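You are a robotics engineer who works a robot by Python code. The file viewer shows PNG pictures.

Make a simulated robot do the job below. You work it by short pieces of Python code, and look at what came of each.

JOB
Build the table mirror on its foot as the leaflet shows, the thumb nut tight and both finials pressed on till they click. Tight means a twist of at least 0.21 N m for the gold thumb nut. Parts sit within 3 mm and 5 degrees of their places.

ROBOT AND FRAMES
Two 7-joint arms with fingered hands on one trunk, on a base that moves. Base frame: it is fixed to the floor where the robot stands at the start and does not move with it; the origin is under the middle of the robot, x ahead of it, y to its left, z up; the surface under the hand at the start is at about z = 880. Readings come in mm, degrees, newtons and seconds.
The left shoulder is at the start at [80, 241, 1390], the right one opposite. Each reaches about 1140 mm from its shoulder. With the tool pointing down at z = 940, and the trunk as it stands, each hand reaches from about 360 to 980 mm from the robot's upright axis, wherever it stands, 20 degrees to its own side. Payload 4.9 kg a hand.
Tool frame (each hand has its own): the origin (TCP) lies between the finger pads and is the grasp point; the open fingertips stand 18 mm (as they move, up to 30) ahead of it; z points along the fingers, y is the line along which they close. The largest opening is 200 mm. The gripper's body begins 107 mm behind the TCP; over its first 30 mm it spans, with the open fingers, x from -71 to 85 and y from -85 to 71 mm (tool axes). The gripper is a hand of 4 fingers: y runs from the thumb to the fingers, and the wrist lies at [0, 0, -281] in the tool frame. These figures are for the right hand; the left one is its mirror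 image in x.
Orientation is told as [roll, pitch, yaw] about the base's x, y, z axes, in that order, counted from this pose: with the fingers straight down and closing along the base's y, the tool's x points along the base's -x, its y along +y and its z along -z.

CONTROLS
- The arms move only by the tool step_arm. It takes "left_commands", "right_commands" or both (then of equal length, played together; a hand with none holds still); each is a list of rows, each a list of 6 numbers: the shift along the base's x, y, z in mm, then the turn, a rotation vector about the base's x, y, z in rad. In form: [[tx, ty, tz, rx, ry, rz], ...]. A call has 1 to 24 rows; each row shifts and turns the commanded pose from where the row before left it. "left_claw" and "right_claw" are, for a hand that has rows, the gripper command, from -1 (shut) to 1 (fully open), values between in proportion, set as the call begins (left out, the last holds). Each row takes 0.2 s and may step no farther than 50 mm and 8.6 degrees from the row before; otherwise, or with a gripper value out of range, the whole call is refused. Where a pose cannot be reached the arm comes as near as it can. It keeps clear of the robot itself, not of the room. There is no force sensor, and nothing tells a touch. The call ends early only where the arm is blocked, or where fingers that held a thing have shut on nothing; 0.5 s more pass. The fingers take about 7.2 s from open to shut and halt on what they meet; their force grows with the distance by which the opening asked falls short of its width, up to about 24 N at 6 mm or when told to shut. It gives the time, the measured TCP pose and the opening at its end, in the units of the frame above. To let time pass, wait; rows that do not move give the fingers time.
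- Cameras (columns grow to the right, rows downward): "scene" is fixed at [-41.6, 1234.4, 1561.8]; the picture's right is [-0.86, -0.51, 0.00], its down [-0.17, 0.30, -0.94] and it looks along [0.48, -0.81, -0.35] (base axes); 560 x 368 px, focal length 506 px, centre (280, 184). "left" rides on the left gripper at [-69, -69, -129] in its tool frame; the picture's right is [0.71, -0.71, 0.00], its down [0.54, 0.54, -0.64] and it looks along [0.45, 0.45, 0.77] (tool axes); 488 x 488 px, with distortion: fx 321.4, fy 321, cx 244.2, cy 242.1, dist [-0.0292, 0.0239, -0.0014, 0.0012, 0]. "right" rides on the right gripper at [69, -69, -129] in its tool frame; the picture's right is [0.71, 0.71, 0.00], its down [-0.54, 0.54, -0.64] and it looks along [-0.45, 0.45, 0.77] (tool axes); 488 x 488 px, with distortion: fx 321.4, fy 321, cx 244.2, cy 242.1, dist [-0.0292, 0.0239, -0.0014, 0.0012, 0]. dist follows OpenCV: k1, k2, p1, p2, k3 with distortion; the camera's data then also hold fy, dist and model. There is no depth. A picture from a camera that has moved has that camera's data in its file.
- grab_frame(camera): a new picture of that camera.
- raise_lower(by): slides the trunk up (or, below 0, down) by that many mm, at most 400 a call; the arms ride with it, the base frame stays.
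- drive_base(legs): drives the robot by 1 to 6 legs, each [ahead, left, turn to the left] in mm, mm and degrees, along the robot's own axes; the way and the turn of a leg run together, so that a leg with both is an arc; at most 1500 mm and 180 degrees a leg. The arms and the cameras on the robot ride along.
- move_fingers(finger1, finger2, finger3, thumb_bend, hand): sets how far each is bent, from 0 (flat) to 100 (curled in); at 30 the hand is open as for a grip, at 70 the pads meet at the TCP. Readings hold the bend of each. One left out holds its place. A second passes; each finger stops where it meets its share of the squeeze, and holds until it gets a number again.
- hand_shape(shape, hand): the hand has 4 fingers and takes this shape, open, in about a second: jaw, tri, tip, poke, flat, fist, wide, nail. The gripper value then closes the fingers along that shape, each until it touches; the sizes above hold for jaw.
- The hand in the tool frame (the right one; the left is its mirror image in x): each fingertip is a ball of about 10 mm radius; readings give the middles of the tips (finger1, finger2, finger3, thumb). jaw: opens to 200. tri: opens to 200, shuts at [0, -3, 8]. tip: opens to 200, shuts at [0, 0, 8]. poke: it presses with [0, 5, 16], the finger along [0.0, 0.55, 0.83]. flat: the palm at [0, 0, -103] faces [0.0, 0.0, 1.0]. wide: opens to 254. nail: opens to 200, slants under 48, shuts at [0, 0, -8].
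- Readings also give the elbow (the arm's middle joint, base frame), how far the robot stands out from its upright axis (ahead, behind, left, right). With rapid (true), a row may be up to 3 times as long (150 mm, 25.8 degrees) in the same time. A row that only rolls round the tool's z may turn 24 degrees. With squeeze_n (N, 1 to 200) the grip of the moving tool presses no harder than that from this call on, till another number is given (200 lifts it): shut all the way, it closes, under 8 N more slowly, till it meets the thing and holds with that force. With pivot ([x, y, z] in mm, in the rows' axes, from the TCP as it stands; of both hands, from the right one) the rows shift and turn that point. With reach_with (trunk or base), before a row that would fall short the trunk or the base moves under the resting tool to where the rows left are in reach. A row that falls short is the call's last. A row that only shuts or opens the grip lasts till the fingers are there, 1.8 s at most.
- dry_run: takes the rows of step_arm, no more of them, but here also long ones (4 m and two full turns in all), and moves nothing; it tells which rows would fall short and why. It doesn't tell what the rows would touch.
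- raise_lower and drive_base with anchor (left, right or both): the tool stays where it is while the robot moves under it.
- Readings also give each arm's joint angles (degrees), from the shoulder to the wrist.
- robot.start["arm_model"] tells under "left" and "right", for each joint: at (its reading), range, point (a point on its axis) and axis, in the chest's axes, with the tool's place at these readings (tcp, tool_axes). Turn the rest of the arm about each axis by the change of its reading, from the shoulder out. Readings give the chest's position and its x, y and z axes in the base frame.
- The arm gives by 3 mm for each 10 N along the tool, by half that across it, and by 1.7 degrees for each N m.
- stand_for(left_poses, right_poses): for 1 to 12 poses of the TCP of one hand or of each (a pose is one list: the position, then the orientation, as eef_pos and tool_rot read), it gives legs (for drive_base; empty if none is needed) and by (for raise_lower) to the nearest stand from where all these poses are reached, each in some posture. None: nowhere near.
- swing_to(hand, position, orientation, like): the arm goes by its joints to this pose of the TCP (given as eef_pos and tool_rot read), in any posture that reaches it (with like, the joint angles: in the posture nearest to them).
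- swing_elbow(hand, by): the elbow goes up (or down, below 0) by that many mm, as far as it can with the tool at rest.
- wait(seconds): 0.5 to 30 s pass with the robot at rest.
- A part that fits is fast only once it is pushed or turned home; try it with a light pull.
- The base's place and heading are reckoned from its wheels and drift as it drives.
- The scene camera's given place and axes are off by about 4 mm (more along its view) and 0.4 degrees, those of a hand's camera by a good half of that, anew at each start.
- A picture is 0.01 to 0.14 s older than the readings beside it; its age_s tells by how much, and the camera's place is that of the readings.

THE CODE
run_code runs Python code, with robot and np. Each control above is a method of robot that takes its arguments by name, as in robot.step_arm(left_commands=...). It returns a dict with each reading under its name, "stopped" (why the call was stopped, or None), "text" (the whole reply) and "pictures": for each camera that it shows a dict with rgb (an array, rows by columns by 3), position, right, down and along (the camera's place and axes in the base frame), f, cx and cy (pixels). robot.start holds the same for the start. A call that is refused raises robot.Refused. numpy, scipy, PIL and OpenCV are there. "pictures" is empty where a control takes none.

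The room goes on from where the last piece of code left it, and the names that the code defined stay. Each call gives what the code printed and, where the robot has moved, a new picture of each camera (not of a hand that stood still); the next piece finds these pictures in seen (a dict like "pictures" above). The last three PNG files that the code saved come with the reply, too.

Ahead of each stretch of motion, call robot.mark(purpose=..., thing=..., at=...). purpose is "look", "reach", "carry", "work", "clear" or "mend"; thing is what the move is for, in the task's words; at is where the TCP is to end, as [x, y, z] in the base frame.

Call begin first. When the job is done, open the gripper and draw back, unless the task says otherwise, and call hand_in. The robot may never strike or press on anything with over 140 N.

Request:
begin()

```text
The code runs in /workdir/runs/start0.
t: 0.0
left_eef_pos: [412.3, 626.2, 1226.7]
left_tool_rot: [0.0, 0.2, 0.0]
left_width: 199.8
left_shape: jaw
left_bend: [30.0, 30.0, 30.0, 30.0]
left_fingertips: [[-109.6, -0.5, 8.0], [0.0, 110.0, 8.4], [109.6, 0.3, 7.9], [0.4, -110.6, 8.5]]
left_joint angles: [-6.9, 100.3, 80.7, 117.5, -103.2, -93.4, -21.8]
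left_elbow: [522.1, 227.7, 1479.0]
right_eef_pos: [770.7, -286.5, 1189.2]
right_tool_rot: [0.0, 0.1, 0.0]
right_width: 200.1
right_shape: jaw
right_bend: [30.0, 30.0, 30.0, 30.0]
right_fingertips: [[109.5, 0.4, 8.1], [0.0, 109.7, 7.6], [-108.4, 0.3, 8.0], [-0.4, -110.3, 7.6]]
right_joint angles: [39.4, 76.8, -62.2, 85.2, 72.8, -115.5, -51.4]
right_elbow: [441.5, -491.0, 1305.7]
trunk travel left (down, up): [-407.0, 433.0]
robot x, y, heading: [-0.3, 1.4, 0.2]
stands out: [890.0, 300.0, 746.0, 585.0]
chest position: [7.0, 0.2, 1389.6]
chest axes: [[1.0, 0.0, -0.0051], [0.0, 1.0, 0.0001], [0.0051, -0.0001, 1.0]]
at 0 s; pictures: scene, right, left
```

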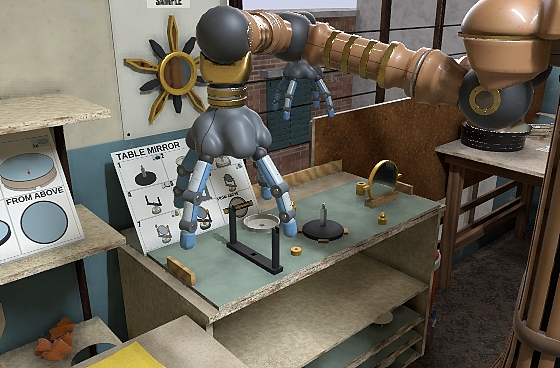

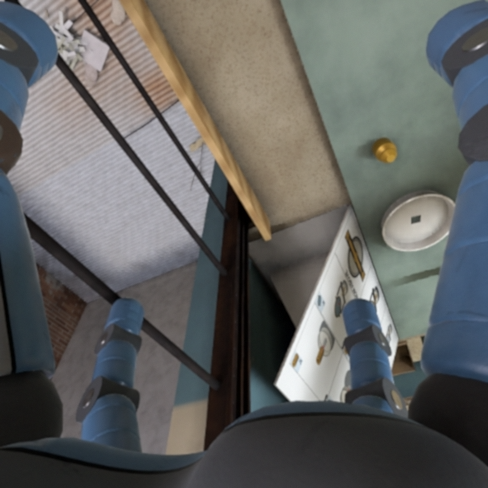

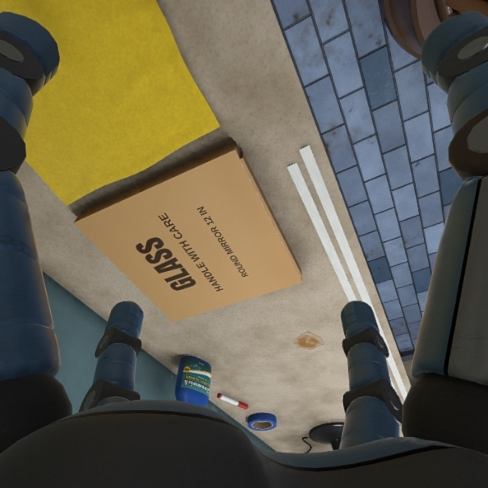

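```python
from PIL import Image
import cv2, json
P=robot.start['pictures']
for k,v in P.items():
    print(k,{a:(b if a!='rgb' else b.shape) for a,b in v.items()})
print({k:v for k,v in robot.start.items() if k not in('pictures','text')})
def crop(p,box,s,name):
    im=Image.fromarray(p['rgb'] if isinstance(p,dict) else p).crop(box)
    im=im.resize((int(im.width*s),int(im.height*s)),Image.LANCZOS); im.save(name)
crop(P['scene'],(100,130,290,300),6,'a.png')
crop(P['scene'],(220,140,450,300),5,'b.png')
crop(P['scene'],(0,110,130,280),6,'c.png')
```

```text
scene {'position': array([ -41.6, 1234.4, 1561.8]), 'right': array([-0.862 , -0.5069,  0.    ]), 'down': array([-0.175 ,  0.2976, -0.9385]), 'along': array([ 0.4757, -0.809 , -0.3453]), 'f': 505.5, 'cx': 280.0, 'cy': 184.0, 'age_s': 0.066, 'rgb': (368, 560, 3)}
right {'position': array([ 700.2, -355.1, 1319.8]), 'right': array([-7.063e-01,  7.079e-01,  4.000e-04]), 'down': array([0.5434, 0.5419, 0.6411]), 'along': array([ 0.4536,  0.453 , -0.7675]), 'f': 321.4, 'cx': 244.2, 'cy': 242.1, 'fy': 321.0, 'dist': array([-0.0292,  0.0239, -0.0014,  0.0012,  0.    ]), 'model': 'radial', 'age_s': 0.031, 'rgb': (488, 488, 3)}
left {'position': array([ 480.1,  555.4, 1356.2]), 'right': array([-0.7067, -0.7075,  0.0008]), 'down': array([-0.5414,  0.5414,  0.6432]), 'along': array([-0.4555,  0.454 , -0.7657]), 'f': 321.4, 'cx': 244.2, 'cy': 242.1, 'fy': 321.0, 'dist': array([-0.0292,  0.0239, -0.0014,  0.0012,  0.    ]), 'model': 'radial', 'age_s': 0.02, 'rgb': (488, 488, 3)}
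{'stopped': None, 't': 0.0, 'left_eef_pos': [412.3, 626.2, 1226.7], 'left_tool_rot': [0.0, 0.2, 0.0], 'left_width': 199.8, 'left_shape': 'jaw', 'left_bend': [30.0, 30.0, 30.0, 30.0], 'left_fingertips': [[-109.6, -0.5, 8.0], [0.0, 110.0, 8.4], [109.6, 0.3, 7.9], [0.4, -110.6, 8.5]], 'left_joint angles': [-6.9, 100.3, 80.7, 117.5, -103.2, -93.4, -21.8], 'left_elbow': [522.1, 227.7, 1479.0], 'right_eef_pos': [770.7, -286.5, 1189.2], 'right_tool_rot': [0.0, 0.1, 0.0], 'right_width': 200.1, 'right_shape': 'jaw', 'right_bend': [30.0, 30.0, 30.0, 30.0], 'right_fingertips': [[109.5, 0.4, 8.1], [0.0, 109.7, 7.6], [-108.4, 0.3, 8.0], [-0.4, -110.3, 7.6]], 'right_joint angles': [39.4, 76.8, -62.2, 85.2, 72.8, -115.5, -51.4], 'right_elbow': [441.5, -491.0, 1305.7], 'trunk travel left (down, up)': [-407.0, 433.0], 'robot x, y, heading': [-0.3, 1.4, 0.2], 'stands out': [890.0, 300.0, 746.0, 585.0], 'chest position': [7.0, 0.2, 1389.6], 'chest axes': [[1.0, 0.0, -0.0051], [0.0, 1.0, 0.0001], [0.0051, -0.0001, 1.0]], 'arm_model': {'left': {'at': [-6.94, 100.26, 80.75, 117.52, -103.16, -93.41, -21.8], 'range': [[-107.0, 107.0], [-66.0, 124.0], [-147.0, 147.0], [2.0, 147.0], [-164.0, 164.0], [-115.0, 115.0], [-172.0, 172.0]], 'point': [[72.3, 241.1, 110.8], [72.9, 241.0, 0.5], [203.8, 225.1, 25.1], [513.0, 228.6, 89.0], [501.5, 365.5, 106.1], [397.3, 625.7, 121.8], [398.0, 625.7, 51.8]], 'axis': [[-0.0051, 0.0001, 1.0], [-0.1208, -0.9927, -0.0005], [-0.9759, 0.1188, -0.1831], [-0.1989, -0.1383, 0.9702], [0.3712, -0.9269, -0.056], [0.9285, 0.3713, 0.0086], [-0.0093, 0.0001, 1.0]], 'slides': [False, False, False, False, False, False, False], 'tcp': [399.9, 625.7, -158.9], 'tool_axes': [[-1.0, 0.0001, -0.0093], [0.0001, 1.0, -0.0001], [0.0093, -0.0001, -1.0]]}, 'right': {'at': [39.38, 76.85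, -62.23, 85.24, 72.76, -115.53, -51.4], 'range': [[-107.0, 107.0], [-66.0, 124.0], [-147.0, 147.0], [2.0, 147.0], [-164.0, 164.0], [-115.0, 115.0], [-172.0, 172.0]], 'point': [[72.3, -240.8, 110.9], [72.9, -240.8, 0.5], [174.0, -323.7, -29.5], [436.5, -491.6, -80.5], [558.1, -444.8, -33.6], [754.9, -286.7, 89.0], [755.6, -286.8, 19.0]], 'axis': [[0.0051, -0.0001, -1.0], [-0.6345, -0.7729, -0.0032], [0.7538, -0.6179, -0.2236], [-0.1445, -0.4878, 0.8609], [0.7013, 0.5633, 0.4369], [0.6239, -0.7815, 0.0061], [0.009, -0.0006, -1.0]], 'slides': [False, False, False, False, False, False, False], 'tcp': [757.4, -286.9, -191.7], 'tool_axes': [[-1.0, 0.0, -0.009], [0.0, 1.0, -0.0006], [0.009, -0.0006, -1.0]]}}}
at 0 s; pictures: a.png, b.png, c.png
```

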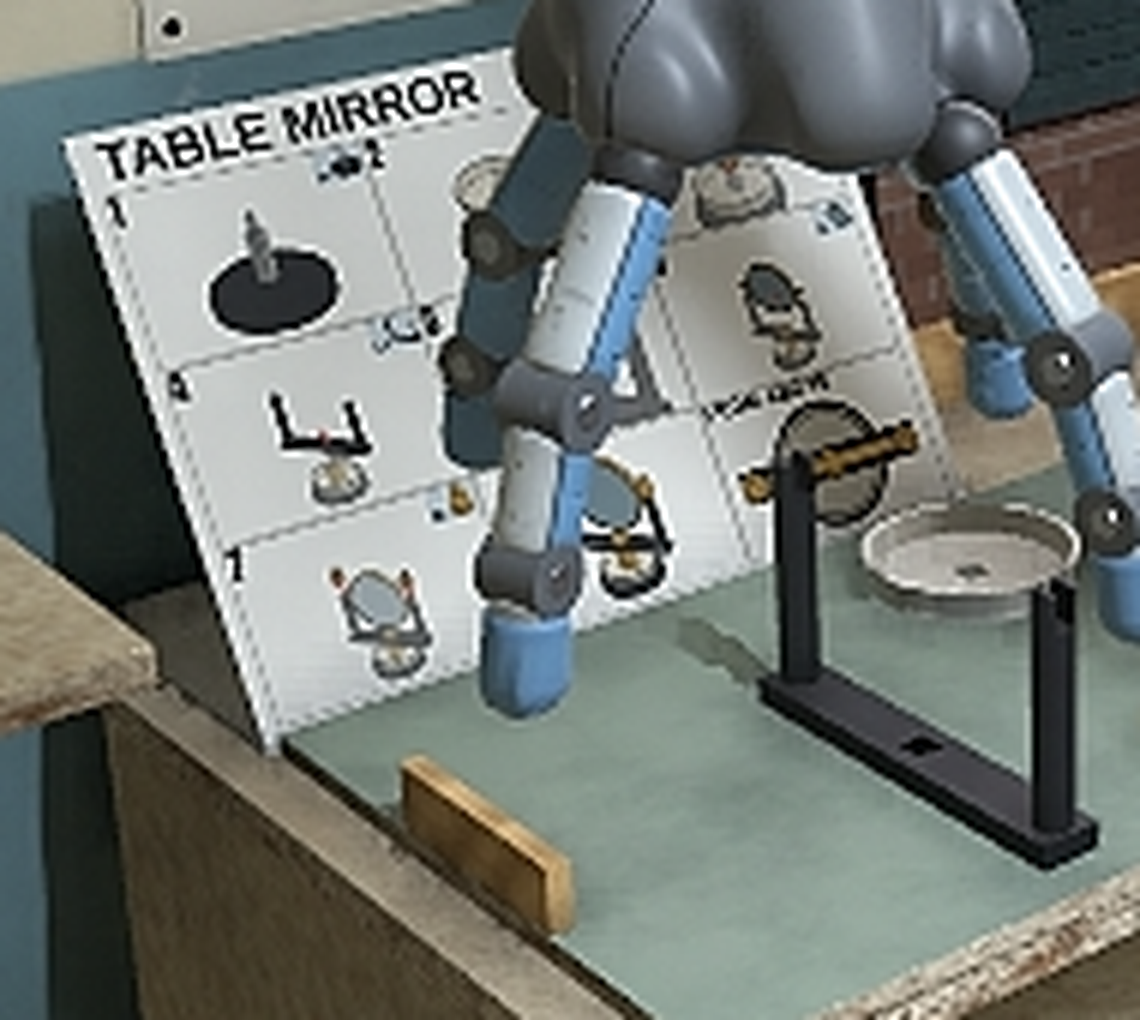

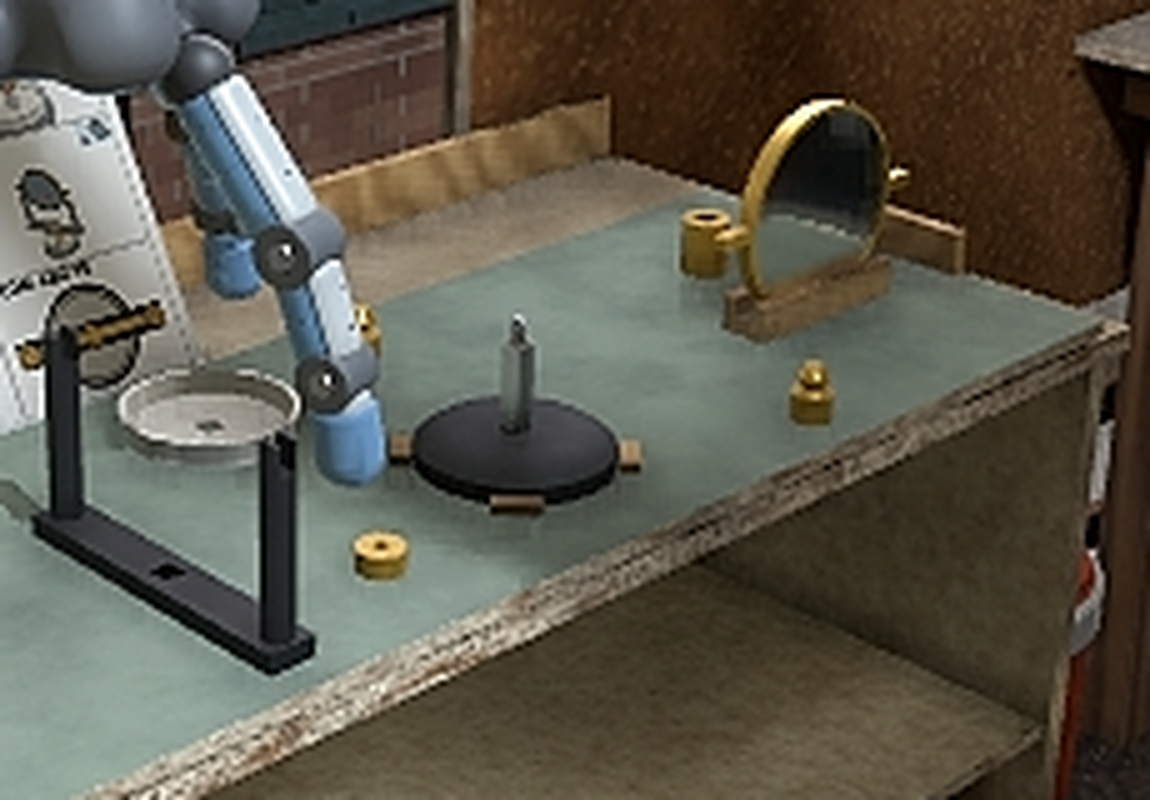

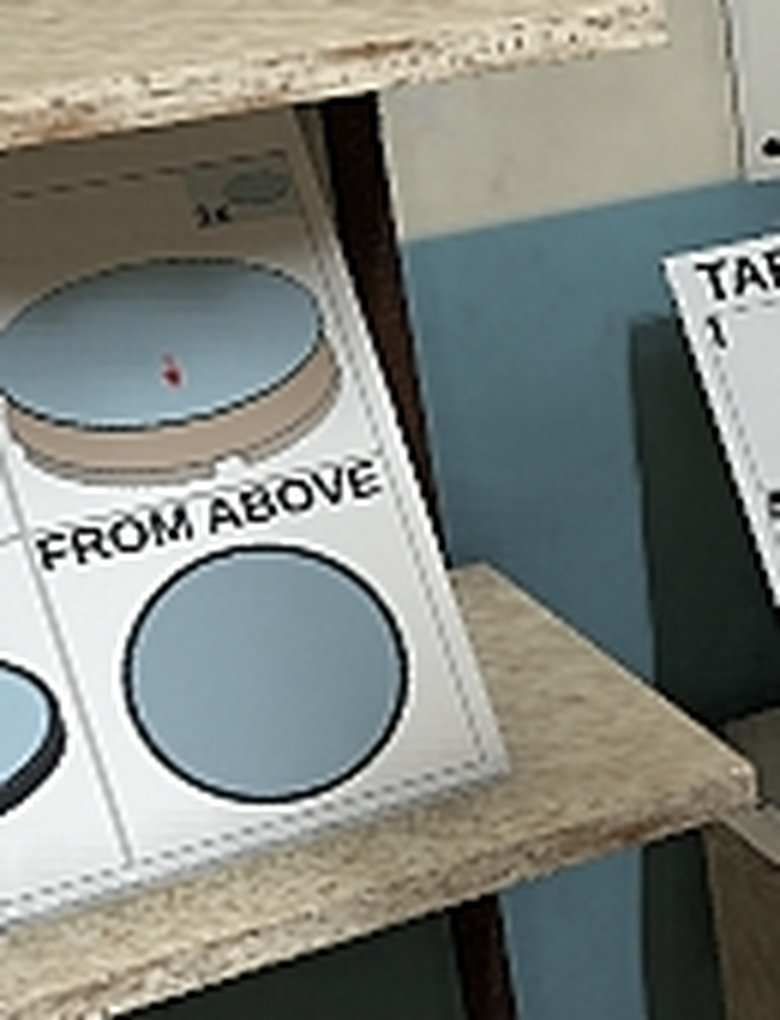

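```python
from scipy.spatial.transform import Rotation as Rot
def ray(p,u,v):
    if 'dist' in p:
        K=np.array([[p['f'],0,p['cx']],[0,p['fy'],p['cy']],[0,0,1.]])
        x,y=cv2.undistortPoints(np.array([[[u,v]]],float),K,np.array(p['dist']))[0,0]
    else:
        x=(u-p['cx'])/p['f'];y=(v-p['cy'])/p['f']
    d=np.array(p['along'])+x*np.array(p['right'])+y*np.array(p['down'])
    return np.array(p['position'],float),d/np.linalg.norm(d)
def onz(p,u,v,z):
    o,d=ray(p,u,v); return o+d*(z-o[2])/d[2]
def proj(p,X):
    X=np.atleast_2d(np.array(X,float))-np.array(p['position'])
    c=np.stack([X@np.array(p['right']),X@np.array(p['down']),X@np.array(p['along'])],1)
    x=c[:,0]/c[:,2];y=c[:,1]/c[:,2]
    if 'dist' in p:
        k1,k2,p1,p2,k3=p['dist'];r2=x*x+y*y;f=1+k1*r2+k2*r2*r2+k3*r2**3
        x,y=x*f+2*p1*x*y+p2*(r2+2*x*x),y*f+p1*(r2+2*y*y)+2*p2*x*y
    return np.stack([x*p['f']+p['cx'],y*p.get('fy',p['f'])+p['cy']],1)
def tri(obs):
    A=np.zeros((3,3));b=np.zeros(3);R=[ray(*o) for o in obs]
    for o,d in R:
        M=np.eye(3)-np.outer(d,d);A+=M;b+=M@o
    X=np.linalg.solve(A,b)
    return X,[float(np.linalg.norm(np.cross(X-o,d))) for o,d in R]
np.set_printoptions(precision=1,suppress=True)
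S0=P['scene'];R0=P['right']
def sb(x,y): return (220+x/5,140+y/5)
def sa(x,y): return (100+x/6,130+y/6)
for n,(u,v),z in [('foot ctr',sb(516,445),892),('nut',sb(381,570),880),('dish',sb(210,430),883),('yokeA',sb(60,530),880),('yokeB',sb(290,660),880),('yokehole',sb(168,572),890),('fin1',sb(812,415),880),('sleeve',sb(706,270),880),('standA',sb(740,338),880),('standB',sb(890,290),880),
  ('leafBL',sa(272,752),880),('leafBR',sa(965,497),880),('tab FR',sb(1125,325),880),('tab FL',(210,318),880),('tab BR',sb(610,155),880),('block',sa(560,935),880)]:
    print(n,onz(S0,u,v,z))
print(tri([(S0,*sb(210,427)),(R0,416,219)]))
print(tri([(S0,*sb(366,315)),(R0,388,150)]))
crop(R0,(250,120,488,420),4,'a.png')
```

```text
foot ctr [562.  -55.4 892. ]
nut [566.4 109.6 880. ]
dish [747.2   5.6 883. ]
yokeA [752.3 161.7 880. ]
yokeB [559.7 222.2 880. ]
yokehole [658.9 188.5 890. ]
fin1 [ 427.8 -216.2  880. ]
sleeve [ 583.8 -423.   880. ]
standA [ 514.7 -313.4  880. ]
standB [ 453.5 -453.3  880. ]
leafBL [929.8 332.5 880. ]
leafBR [810.4 -86.7 880. ]
tab FR [ 290.3 -472.5  880. ]
tab FL [588.1 477.  880. ]
tab BR [ 753.4 -631.3  880. ]
block [708.9 389.6 880. ]
(array([719. ,  47.6, 908. ]), [1.067230893185097, 1.0672308931851509])
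(array([ 693.7, -104.5,  933.4]), [1.8069162650171675, 1.8069162650171302])
at 0 s; pictures: a.png
```

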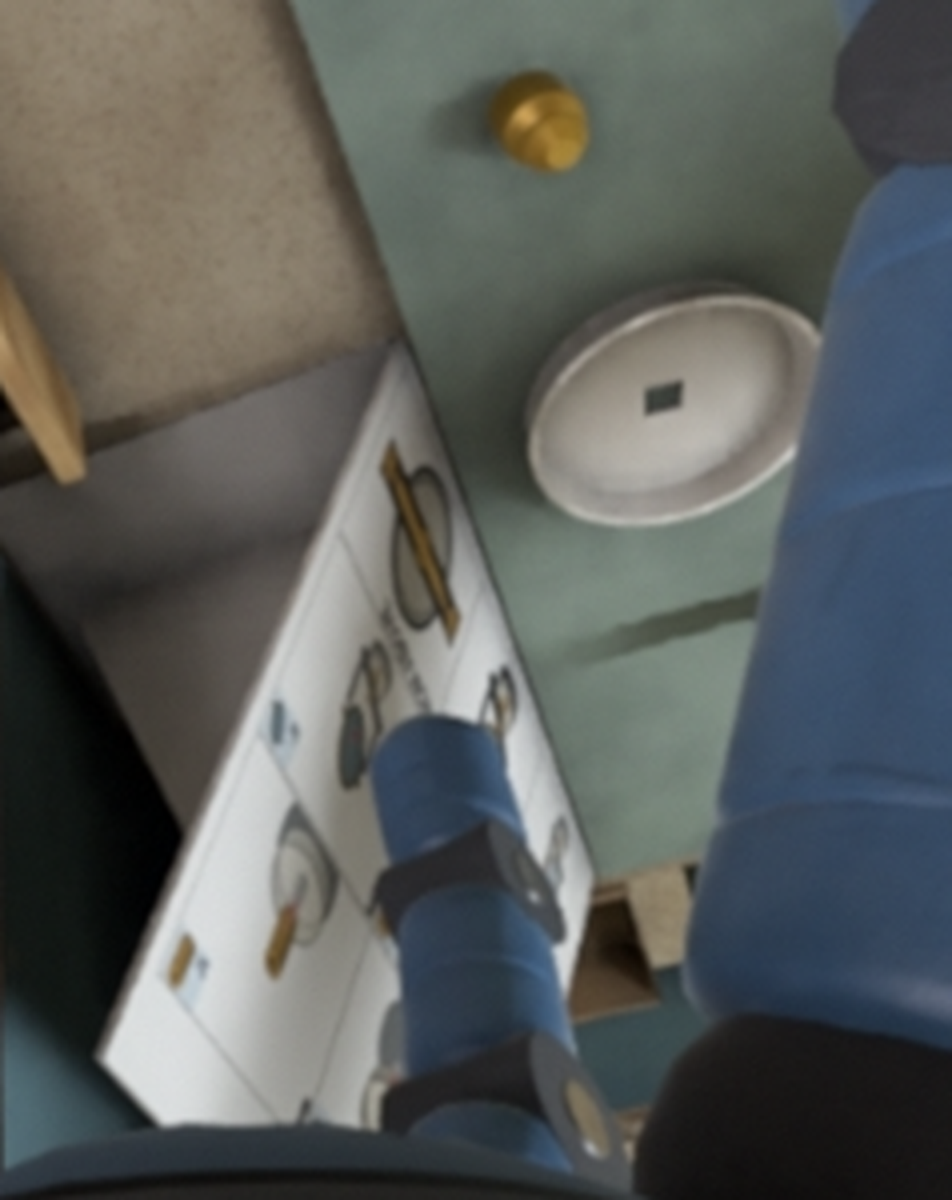

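```python
def grab(cam,n=1):
    ps=[robot.grab_frame(camera=cam) for i in range(n)]
    p=dict(ps[-1]['pictures'][cam])
    p['rgb']=np.clip(np.mean([q['pictures'][cam]['rgb'].astype(float) for q in ps],0)+.5,0,255).astype(np.uint8)
    p['rd']={k:v for k,v in ps[-1].items() if k not in('pictures','text')}
    return p
S0=grab('scene',6);R0=grab('right',6)
print(S0['rd'])
print(tri([(S0,*sa(965,497)),(R0,350,205)]))
print(tri([(S0,*sa(272,752)),(R0,399,340)]))
crop(S0,(150,0,400,280),4,'a.png')
crop(S0,(280,180,400,270),9,'b.png')
crop(S0,(215,190,315,290),10,'c.png')
```

```text
{'stopped': None, 'taken': ''}
(array([780.6, -43.8, 901.6]), [2.067617098480872, 2.067617098480864])
(array([905.4, 355.8, 898.1]), [0.7972620153194968, 0.7972620153193126])
at 0 s; pictures: a.png, b.png, c.png
```

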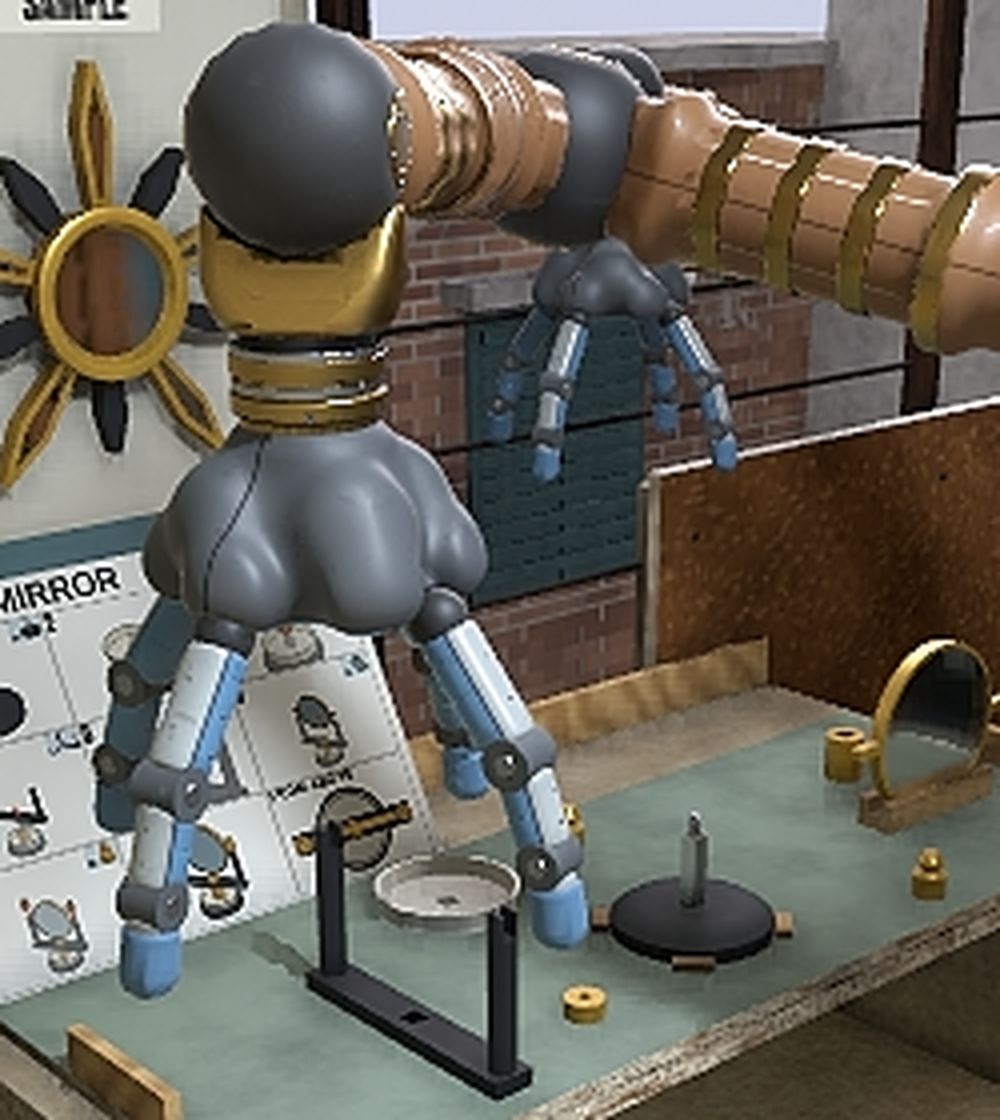

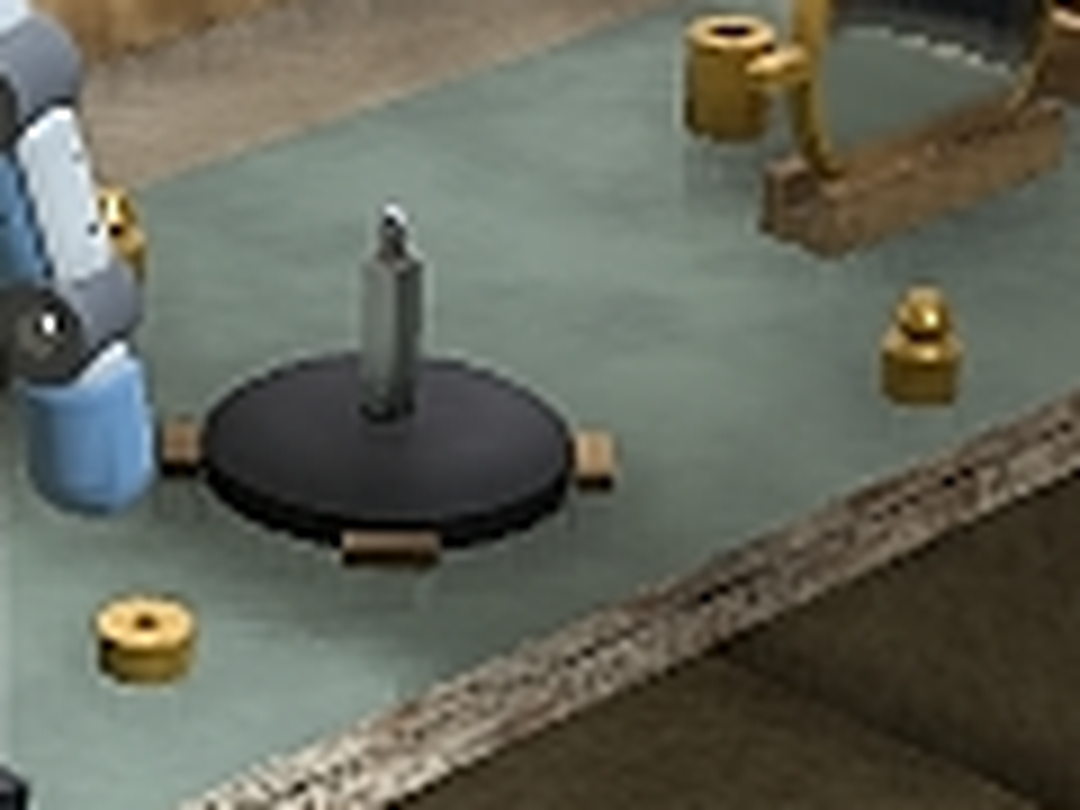

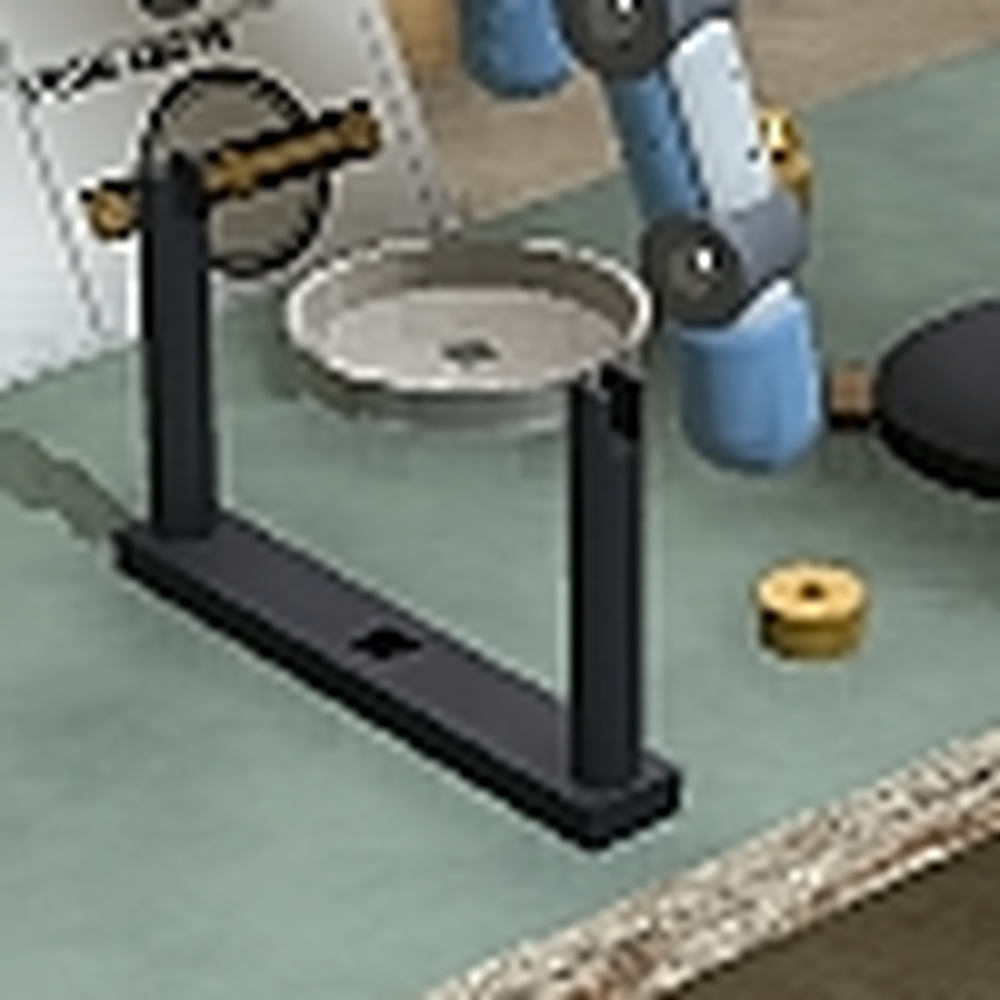

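```python
ZT=901
def s9(x,y): return (280+x/9-.5,180+y/9-.5)
def s10(x,y): return (215+x/10-.5,190+y/10-.5)
def s4(x,y): return (150+x/4-.5,y/4-.5)
for n,(u,v),z in [('post base',s9(388,408),ZT+30),('foot L',s9(202,445),ZT+12),('foot R',s9(578,450),ZT+12),('nutL',s9(97,620),ZT+14),('nutR',s9(195,620),ZT+14),('dishL',s10(287,315),ZT+18),('dishR',s10(653,315),ZT+18),('yokeA',s10(118,570),ZT),('yokeB',s10(595,850),ZT),('yokeC',s10(680,808),ZT),('yokehole',s10(385,642),ZT+10),('fin1',s9(920,388),ZT),('sleeve',s9(728,125),ZT),('standA',s9(828,255),ZT),('standA2',s9(760,228),ZT),('standB',s9(1062,150),ZT),
  ('tab FR',sb(1125,325),ZT),('tab FL',(210,318),ZT),('tab BR',sb(610,155),ZT)]:
    print(n,onz(S0,u,v,z))
def onplane(p,u,v,X,n):
    o,d=ray(p,u,v);n=np.array(n,float);return o+d*((np.array(X)-o)@n)/(d@n)
L=np.array(robot.start['left_eef_pos'])
for q in [(435,615),(522,757),(550,860),(560,918)]:
    print(onplane(S0,*s4(*q),L,[0,1,0])-L)
R0m=np.diag([-1.,1,-1])
def Rtool(rpy): return Rot.from_euler('xyz',rpy,degrees=True).as_matrix()@R0m
for h in('left','right'):
    T=np.array(robot.start[h+'_fingertips'])@Rtool(robot.start[h+'_tool_rot']).T+robot.start[h+'_eef_pos']
    print((proj(S0,T)-[150,0]+.5)*4)
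print(tri([(S0,*s4(372,635)),(R0,*(250+235/4,120+770/4))]))
```

```text
post base [541.   -5.4 931. ]
foot L [598.1  16.9 913. ]
foot R [488.7 -42.9 913. ]
nutL [564.9 147.1 915. ]
nutR [539.1 131.9 915. ]
dishL [774.6  69.4 919. ]
dishR [677.7  12.4 919. ]
yokeA [739.9 205.5 901. ]
yokeB [543.6 269.3 901. ]
yokeC [535.6 240.  901. ]
yokehole [640.6 218.7 911. ]
fin1 [ 416.2 -173.3  901. ]
sleeve [ 569.3 -376.2  901. ]
standA [ 486.7 -269.8  901. ]
standA2 [ 518.3 -281.6  901. ]
standB [ 445.4 -417.5  901. ]
tab FR [ 280.1 -420.   901. ]
tab FL [568.7 500.4 901. ]
tab BR [ 728.9 -573.8  901. ]
[-58.6   0.  117.4]
[-96.3   0.   68. ]
[-108.5    0.    28.8]
[-113.     0.     5.8]
[[114.5 836. ]
 [141.8 997.6]
 [551.7 948. ]
 [463.4 802.5]]
[[718.7 477.6]
 [540.5 487.8]
 [496.3 450.1]
 [661.  440. ]]
(array([ 870.4,  -71.1, 1069.2]), [1.8858547518938367, 1.8858547518941775])
at 0 s; pictures: none, as the robot has not moved
```

```python
RD=dict(robot.start)
CMD={h:[np.array(RD[h+'_eef_pos'],float),Rot.from_euler('xyz',RD[h+'_tool_rot'],degrees=True)] for h in('left','right')}
LOG=[]
def show(r,h):
    print('t',r['t'],'stop',r['stopped'],'pos',r[h+'_eef_pos'],'rot',r[h+'_tool_rot'],'cmd',CMD[h][0],CMD[h][1].as_euler('xyz',degrees=True),'w',r[h+'_width'])
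    print('   tips',r[h+'_fingertips'],'bend',r[h+'_bend'],'q',r[h+'_joint angles'],'elb',r[h+'_elbow'])
def mkrows(h,wps,v=28,w=7,n=None,ease=True):
    # wps: list of (pos, rpy or yaw); a rounded path through them
    p0,r0=CMD[h]
    ps=[p0]+[np.array(p,float) for p,_ in wps]
    rs=[r0]+[(o if isinstance(o,Rot) else Rot.from_euler('xyz',[0,0,o] if np.isscalar(o) else o,degrees=True)) for _,o in wps]
    c=[max(np.linalg.norm(ps[i+1]-ps[i])/v,np.degrees((rs[i+1]*rs[i].inv()).magnitude())/w,1e-6) for i in range(len(wps))]
    C=np.r_[0,np.cumsum(c)]
    if n is None: n=int(np.ceil(C[-1]))+(2 if ease and C[-1]>1.5 else 0)
    n=max(n,1)
    wt=np.ones(n)
    if ease and n>=4: wt[[0,-1]]=.35; wt[[1,-2]]=.75
    s=np.cumsum(wt)/wt.sum()*C[-1]
    rows=[];pp,rp=p0,r0
    for x in s:
        i=min(np.searchsorted(C,x-1e-9)-1,len(c)-1);i=max(i,0);f=(x-C[i])/c[i]
        p=ps[i]+f*(ps[i+1]-ps[i]);r=Rot.from_rotvec(f*(rs[i+1]*rs[i].inv()).as_rotvec())*rs[i]
        rows.append([*(p-pp),*(r*rp.inv()).as_rotvec()]);pp,rp=p,r
    return [[float(a) for a in r] for r in rows]
def play(h,rows,claw=None,quiet=False,**kw):
    global RD
    for i in range(0,len(rows),24):
        ch=rows[i:i+24]
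        a={h+'_commands':ch,**kw}
        if claw is not None and i==0: a[h+'_claw']=float(claw)
        r=robot.step_arm(**a)
        for x in ch:
            CMD[h][0]=CMD[h][0]+x[:3];CMD[h][1]=Rot.from_rotvec(x[3:])*CMD[h][1]
        RD=r;LOG.append({k:v for k,v in r.items() if k!='pictures'})
        if r['stopped']: print('STOPPED',r['text']);break
    if not quiet: show(r,h)
    return r
def go(h,wps,claw=None,v=28,w=7,n=None,ease=True,quiet=False,**kw):
    return play(h,mkrows(h,wps,v,w,n,ease),claw,quiet,**kw)
def cl(wd): return wd/100-1
V={}
def snap(name,cam='right',n=4):
    p=grab(cam,n);h=cam if cam!='scene' else 'right'
    p['tcp']=np.array(RD[h+'_eef_pos']);p['rpy']=np.array(RD[h+'_tool_rot']);p['cmd']=(CMD[h][0].copy(),CMD[h][1]);p['tips']=np.array(RD[h+'_fingertips']);p['cam']=cam
    p['rd']={k:v for k,v in RD.items() if k not in('pictures','text')}
    V[name]=p;return p
def full(p,name,s=2): crop(p,(0,0,p['rgb'].shape[1],p['rgb'].shape[0]),s,name)
snap('r0')
rows=mkrows('right',[([712,35,1115],-35)],v=30)
print(len(rows),robot.dry_run(right_commands=rows)['text'])
robot.mark(purpose='reach',thing='dish',at=[722,42,925])
play('right',rows[:8]);snap('r1')
play('right',rows[8:]);snap('r2')
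full(V['r1'],'a.png');full(V['r2'],'b.png')
```

```text
14 every row is in reach
right fingertips at the last pose, as now bent (base frame): [[620.0, 98.0, 1108.0], [772.0, 124.0, 1108.0], [799.0, -28.0, 1108.0], [647.0, -55.0, 1108.0]]
t 2.9 stop None pos [732.5, -95.5, 1147.6] rot [0.1, 0.1, -20.4] cmd [ 736.5  -99.4 1146. ] [ -0.    0.  -20.4] w 200.1
   tips [[109.5, 0.4, 8.1], [0.0, 109.7, 7.6], [-108.4, 0.3, 8.0], [-0.4, -110.3, 7.6]] bend [30.0, 30.0, 30.0, 30.0] q [30.1, 85.4, -79.8, 91.0, 85.4, -100.0, -9.5] elb [485.1, -428.9, 1361.5]
t 5.1 stop None pos [709.1, 34.7, 1115.6] rot [-0.3, -0.1, -35.0] cmd [ 712.   35. 1115.] [  0.   0. -35.] w 200.1
   tips [[109.5, 0.4, 8.1], [0.0, 109.7, 7.6], [-108.4, 0.3, 8.0], [-0.4, -110.3, 7.6]] bend [30.0, 30.0, 30.0, 30.0] q [17.1, 83.5, -81.4, 87.2, 82.7, -98.4, 14.0] elb [516.3, -332.0, 1347.5]
at 5 s; pictures: scene, right, a.png, b.png
```

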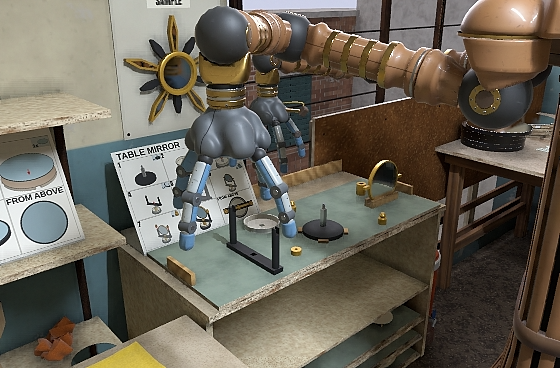

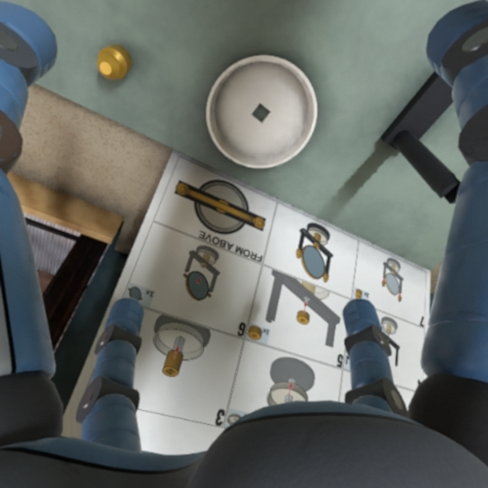

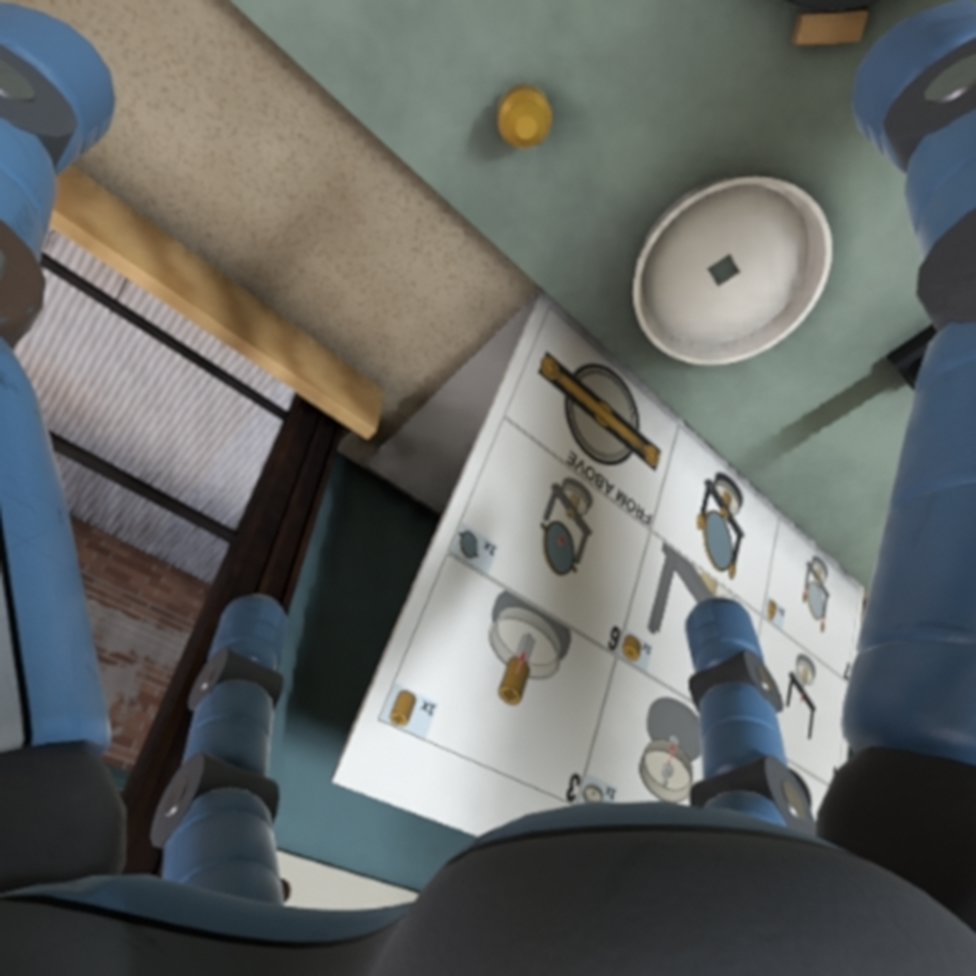

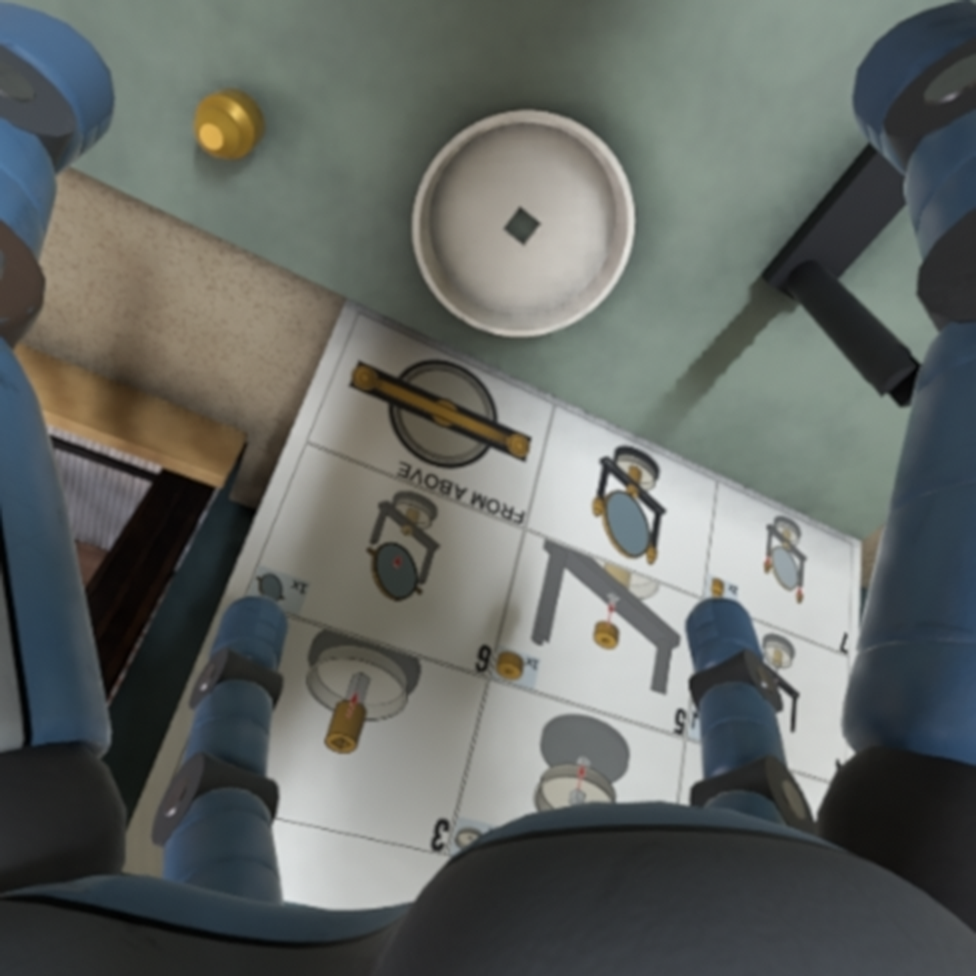

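```python
for k in('r0','r1','r2'):
    p=V[k];Rt=Rtool(p['rpy']);print(k,p['position'],Rt.T@(p['position']-p['tcp']),(Rt.T@p['along'])*1000,Rt.T@p['right']*1000)
print(seen['right']['position'],RD['pictures']['right']['position'] if RD['pictures'] else None)
print(RD['text'])
def warp(p,O,ex,ey,W,H,s):
    # plane with origin O, axes ex, ey (mm), s px per mm
    xs,ys=np.meshgrid((np.arange(int(W*s))+.5)/s,(np.arange(int(H*s))+.5)/s)
    X=np.array(O)+xs.reshape(-1,1)*np.array(ex)+ys.reshape(-1,1)*np.array(ey)
    uv=proj(p,X).astype(np.float32).reshape(*xs.shape,2)
    return cv2.remap(p['rgb'],uv[...,0],uv[...,1],cv2.INTER_CUBIC)
h2=lambda x,y:(x/2-.25,y/2-.25)
A=tri([(V['r1'],*h2(505,419)),(V['r2'],*h2(308,443))]);print(A)
B=tri([(V['r1'],*h2(780,516)),(V['r2'],*h2(717,481))]);print(B)
C=tri([(V['r1'],*h2(616,654)),(V['r2'],*h2(488,678))]);print(C)
print(tri([(V['r1'],*h2(724,270)),(V['r2'],*h2(522,225)),(V['r0'],416,219)]))
print(tri([(V['r1'],*h2(526,127)),(V['r2'],*h2(211,137))]))
D=tri([(V['r1'],*h2(651,532)),(V['r2'],*h2(526,529))]);print(D)
ex=A[0]-D[0];ex/=np.linalg.norm(ex);ey=D[0]-C[0];ey-=ex*(ey@ex);ey/=np.linalg.norm(ey)
O=C[0]-ex*280-ey*100
Image.fromarray(warp(V['r2'],O,ex,ey,430,270,3.3)).save('a.png')
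Image.fromarray(warp(V['r1'],O,ex,ey,430,270,3.3)).save('b.png')
Image.fromarray(warp(S0,O,ex,ey,430,270,3.3)).save('c.png')
```

```text
r0 [ 700.2 -355.1 1319.8] [  70.7  -68.6 -130.5] [-454.9  453.   766.7] [706.3 707.9   0.8]
r1 [ 642.3 -136.6 1277.1] [  70.4  -69.7 -129.5] [-455.   453.9  766.1] [706.  708.2  -0.3]
r2 [ 612.5   19.1 1245.8] [  70.   -68.9 -130. ] [-454.7  454.4  766. ] [707.8 706.5   0.9]
[ 612.5   19.1 1245.8] None
t: 5.1
left_eef_pos: [412.8, 628.0, 1225.3]
left_tool_rot: [-0.1, 0.2, 0.0]
left_width: 199.8
left_shape: jaw
left_bend: [30.0, 30.0, 30.0, 30.0]
left_fingertips: [[-109.6, -0.5, 8.0], [0.0, 110.0, 8.4], [109.6, 0.3, 7.9], [0.4, -110.6, 8.5]]
left_joint angles: [-7.0, 100.1, 80.8, 117.5, -103.1, -93.4, -21.8]
left_elbow: [519.7, 225.7, 1474.3]
right_eef_pos: [709.1, 34.7, 1115.6]
right_tool_rot: [-0.3, -0.1, -35.0]
right_width: 200.1
right_shape: jaw
right_bend: [30.0, 30.0, 30.0, 30.0]
right_fingertips: [[109.5, 0.4, 8.1], [0.0, 109.7, 7.6], [-108.4, 0.3, 8.0], [-0.4, -110.3, 7.6]]
right_joint angles: [17.1, 83.5, -81.4, 87.2, 82.7, -98.4, 14.0]
right_elbow: [516.3, -332.0, 1347.5]
right joints allow a turn about the tool's z of: [160.0, -180.0]
trunk travel left (down, up): [-407.0, 433.0]
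robot x, y, heading: [-0.3, 1.4, 0.2]
stands out: [814.0, 300.0, 748.0, 410.0]
chest position: [7.1, 3.2, 1391.1]
chest axes: [[1.0, 0.0, -0.0053], [0.0, 1.0, -0.0011], [0.0053, 0.0011, 1.0]]
(array([826.3, -41.7, 972.4]), [0.09563057736979287, 0.09563057736969013])
(array([863.8, 222.3, 900.8]), [0.8830350317365562, 0.8830350317368173])
(array([ 908.2,   69.6, 1047.6]), [0.8819881066422481, 0.8819881066420335])
(array([718.3,  53.4, 901.5]), [0.3340407548155253, 0.27035040995929777, 0.12206072949093028])
(array([694.8, -92.4, 933.4]), [0.7463726564272564, 0.7463726564275042])
(array([867.5,  84.9, 972.2]), [0.15973332981440289, 0.15973332981432106])
at 5 s; pictures: a.png, b.png, c.png
```

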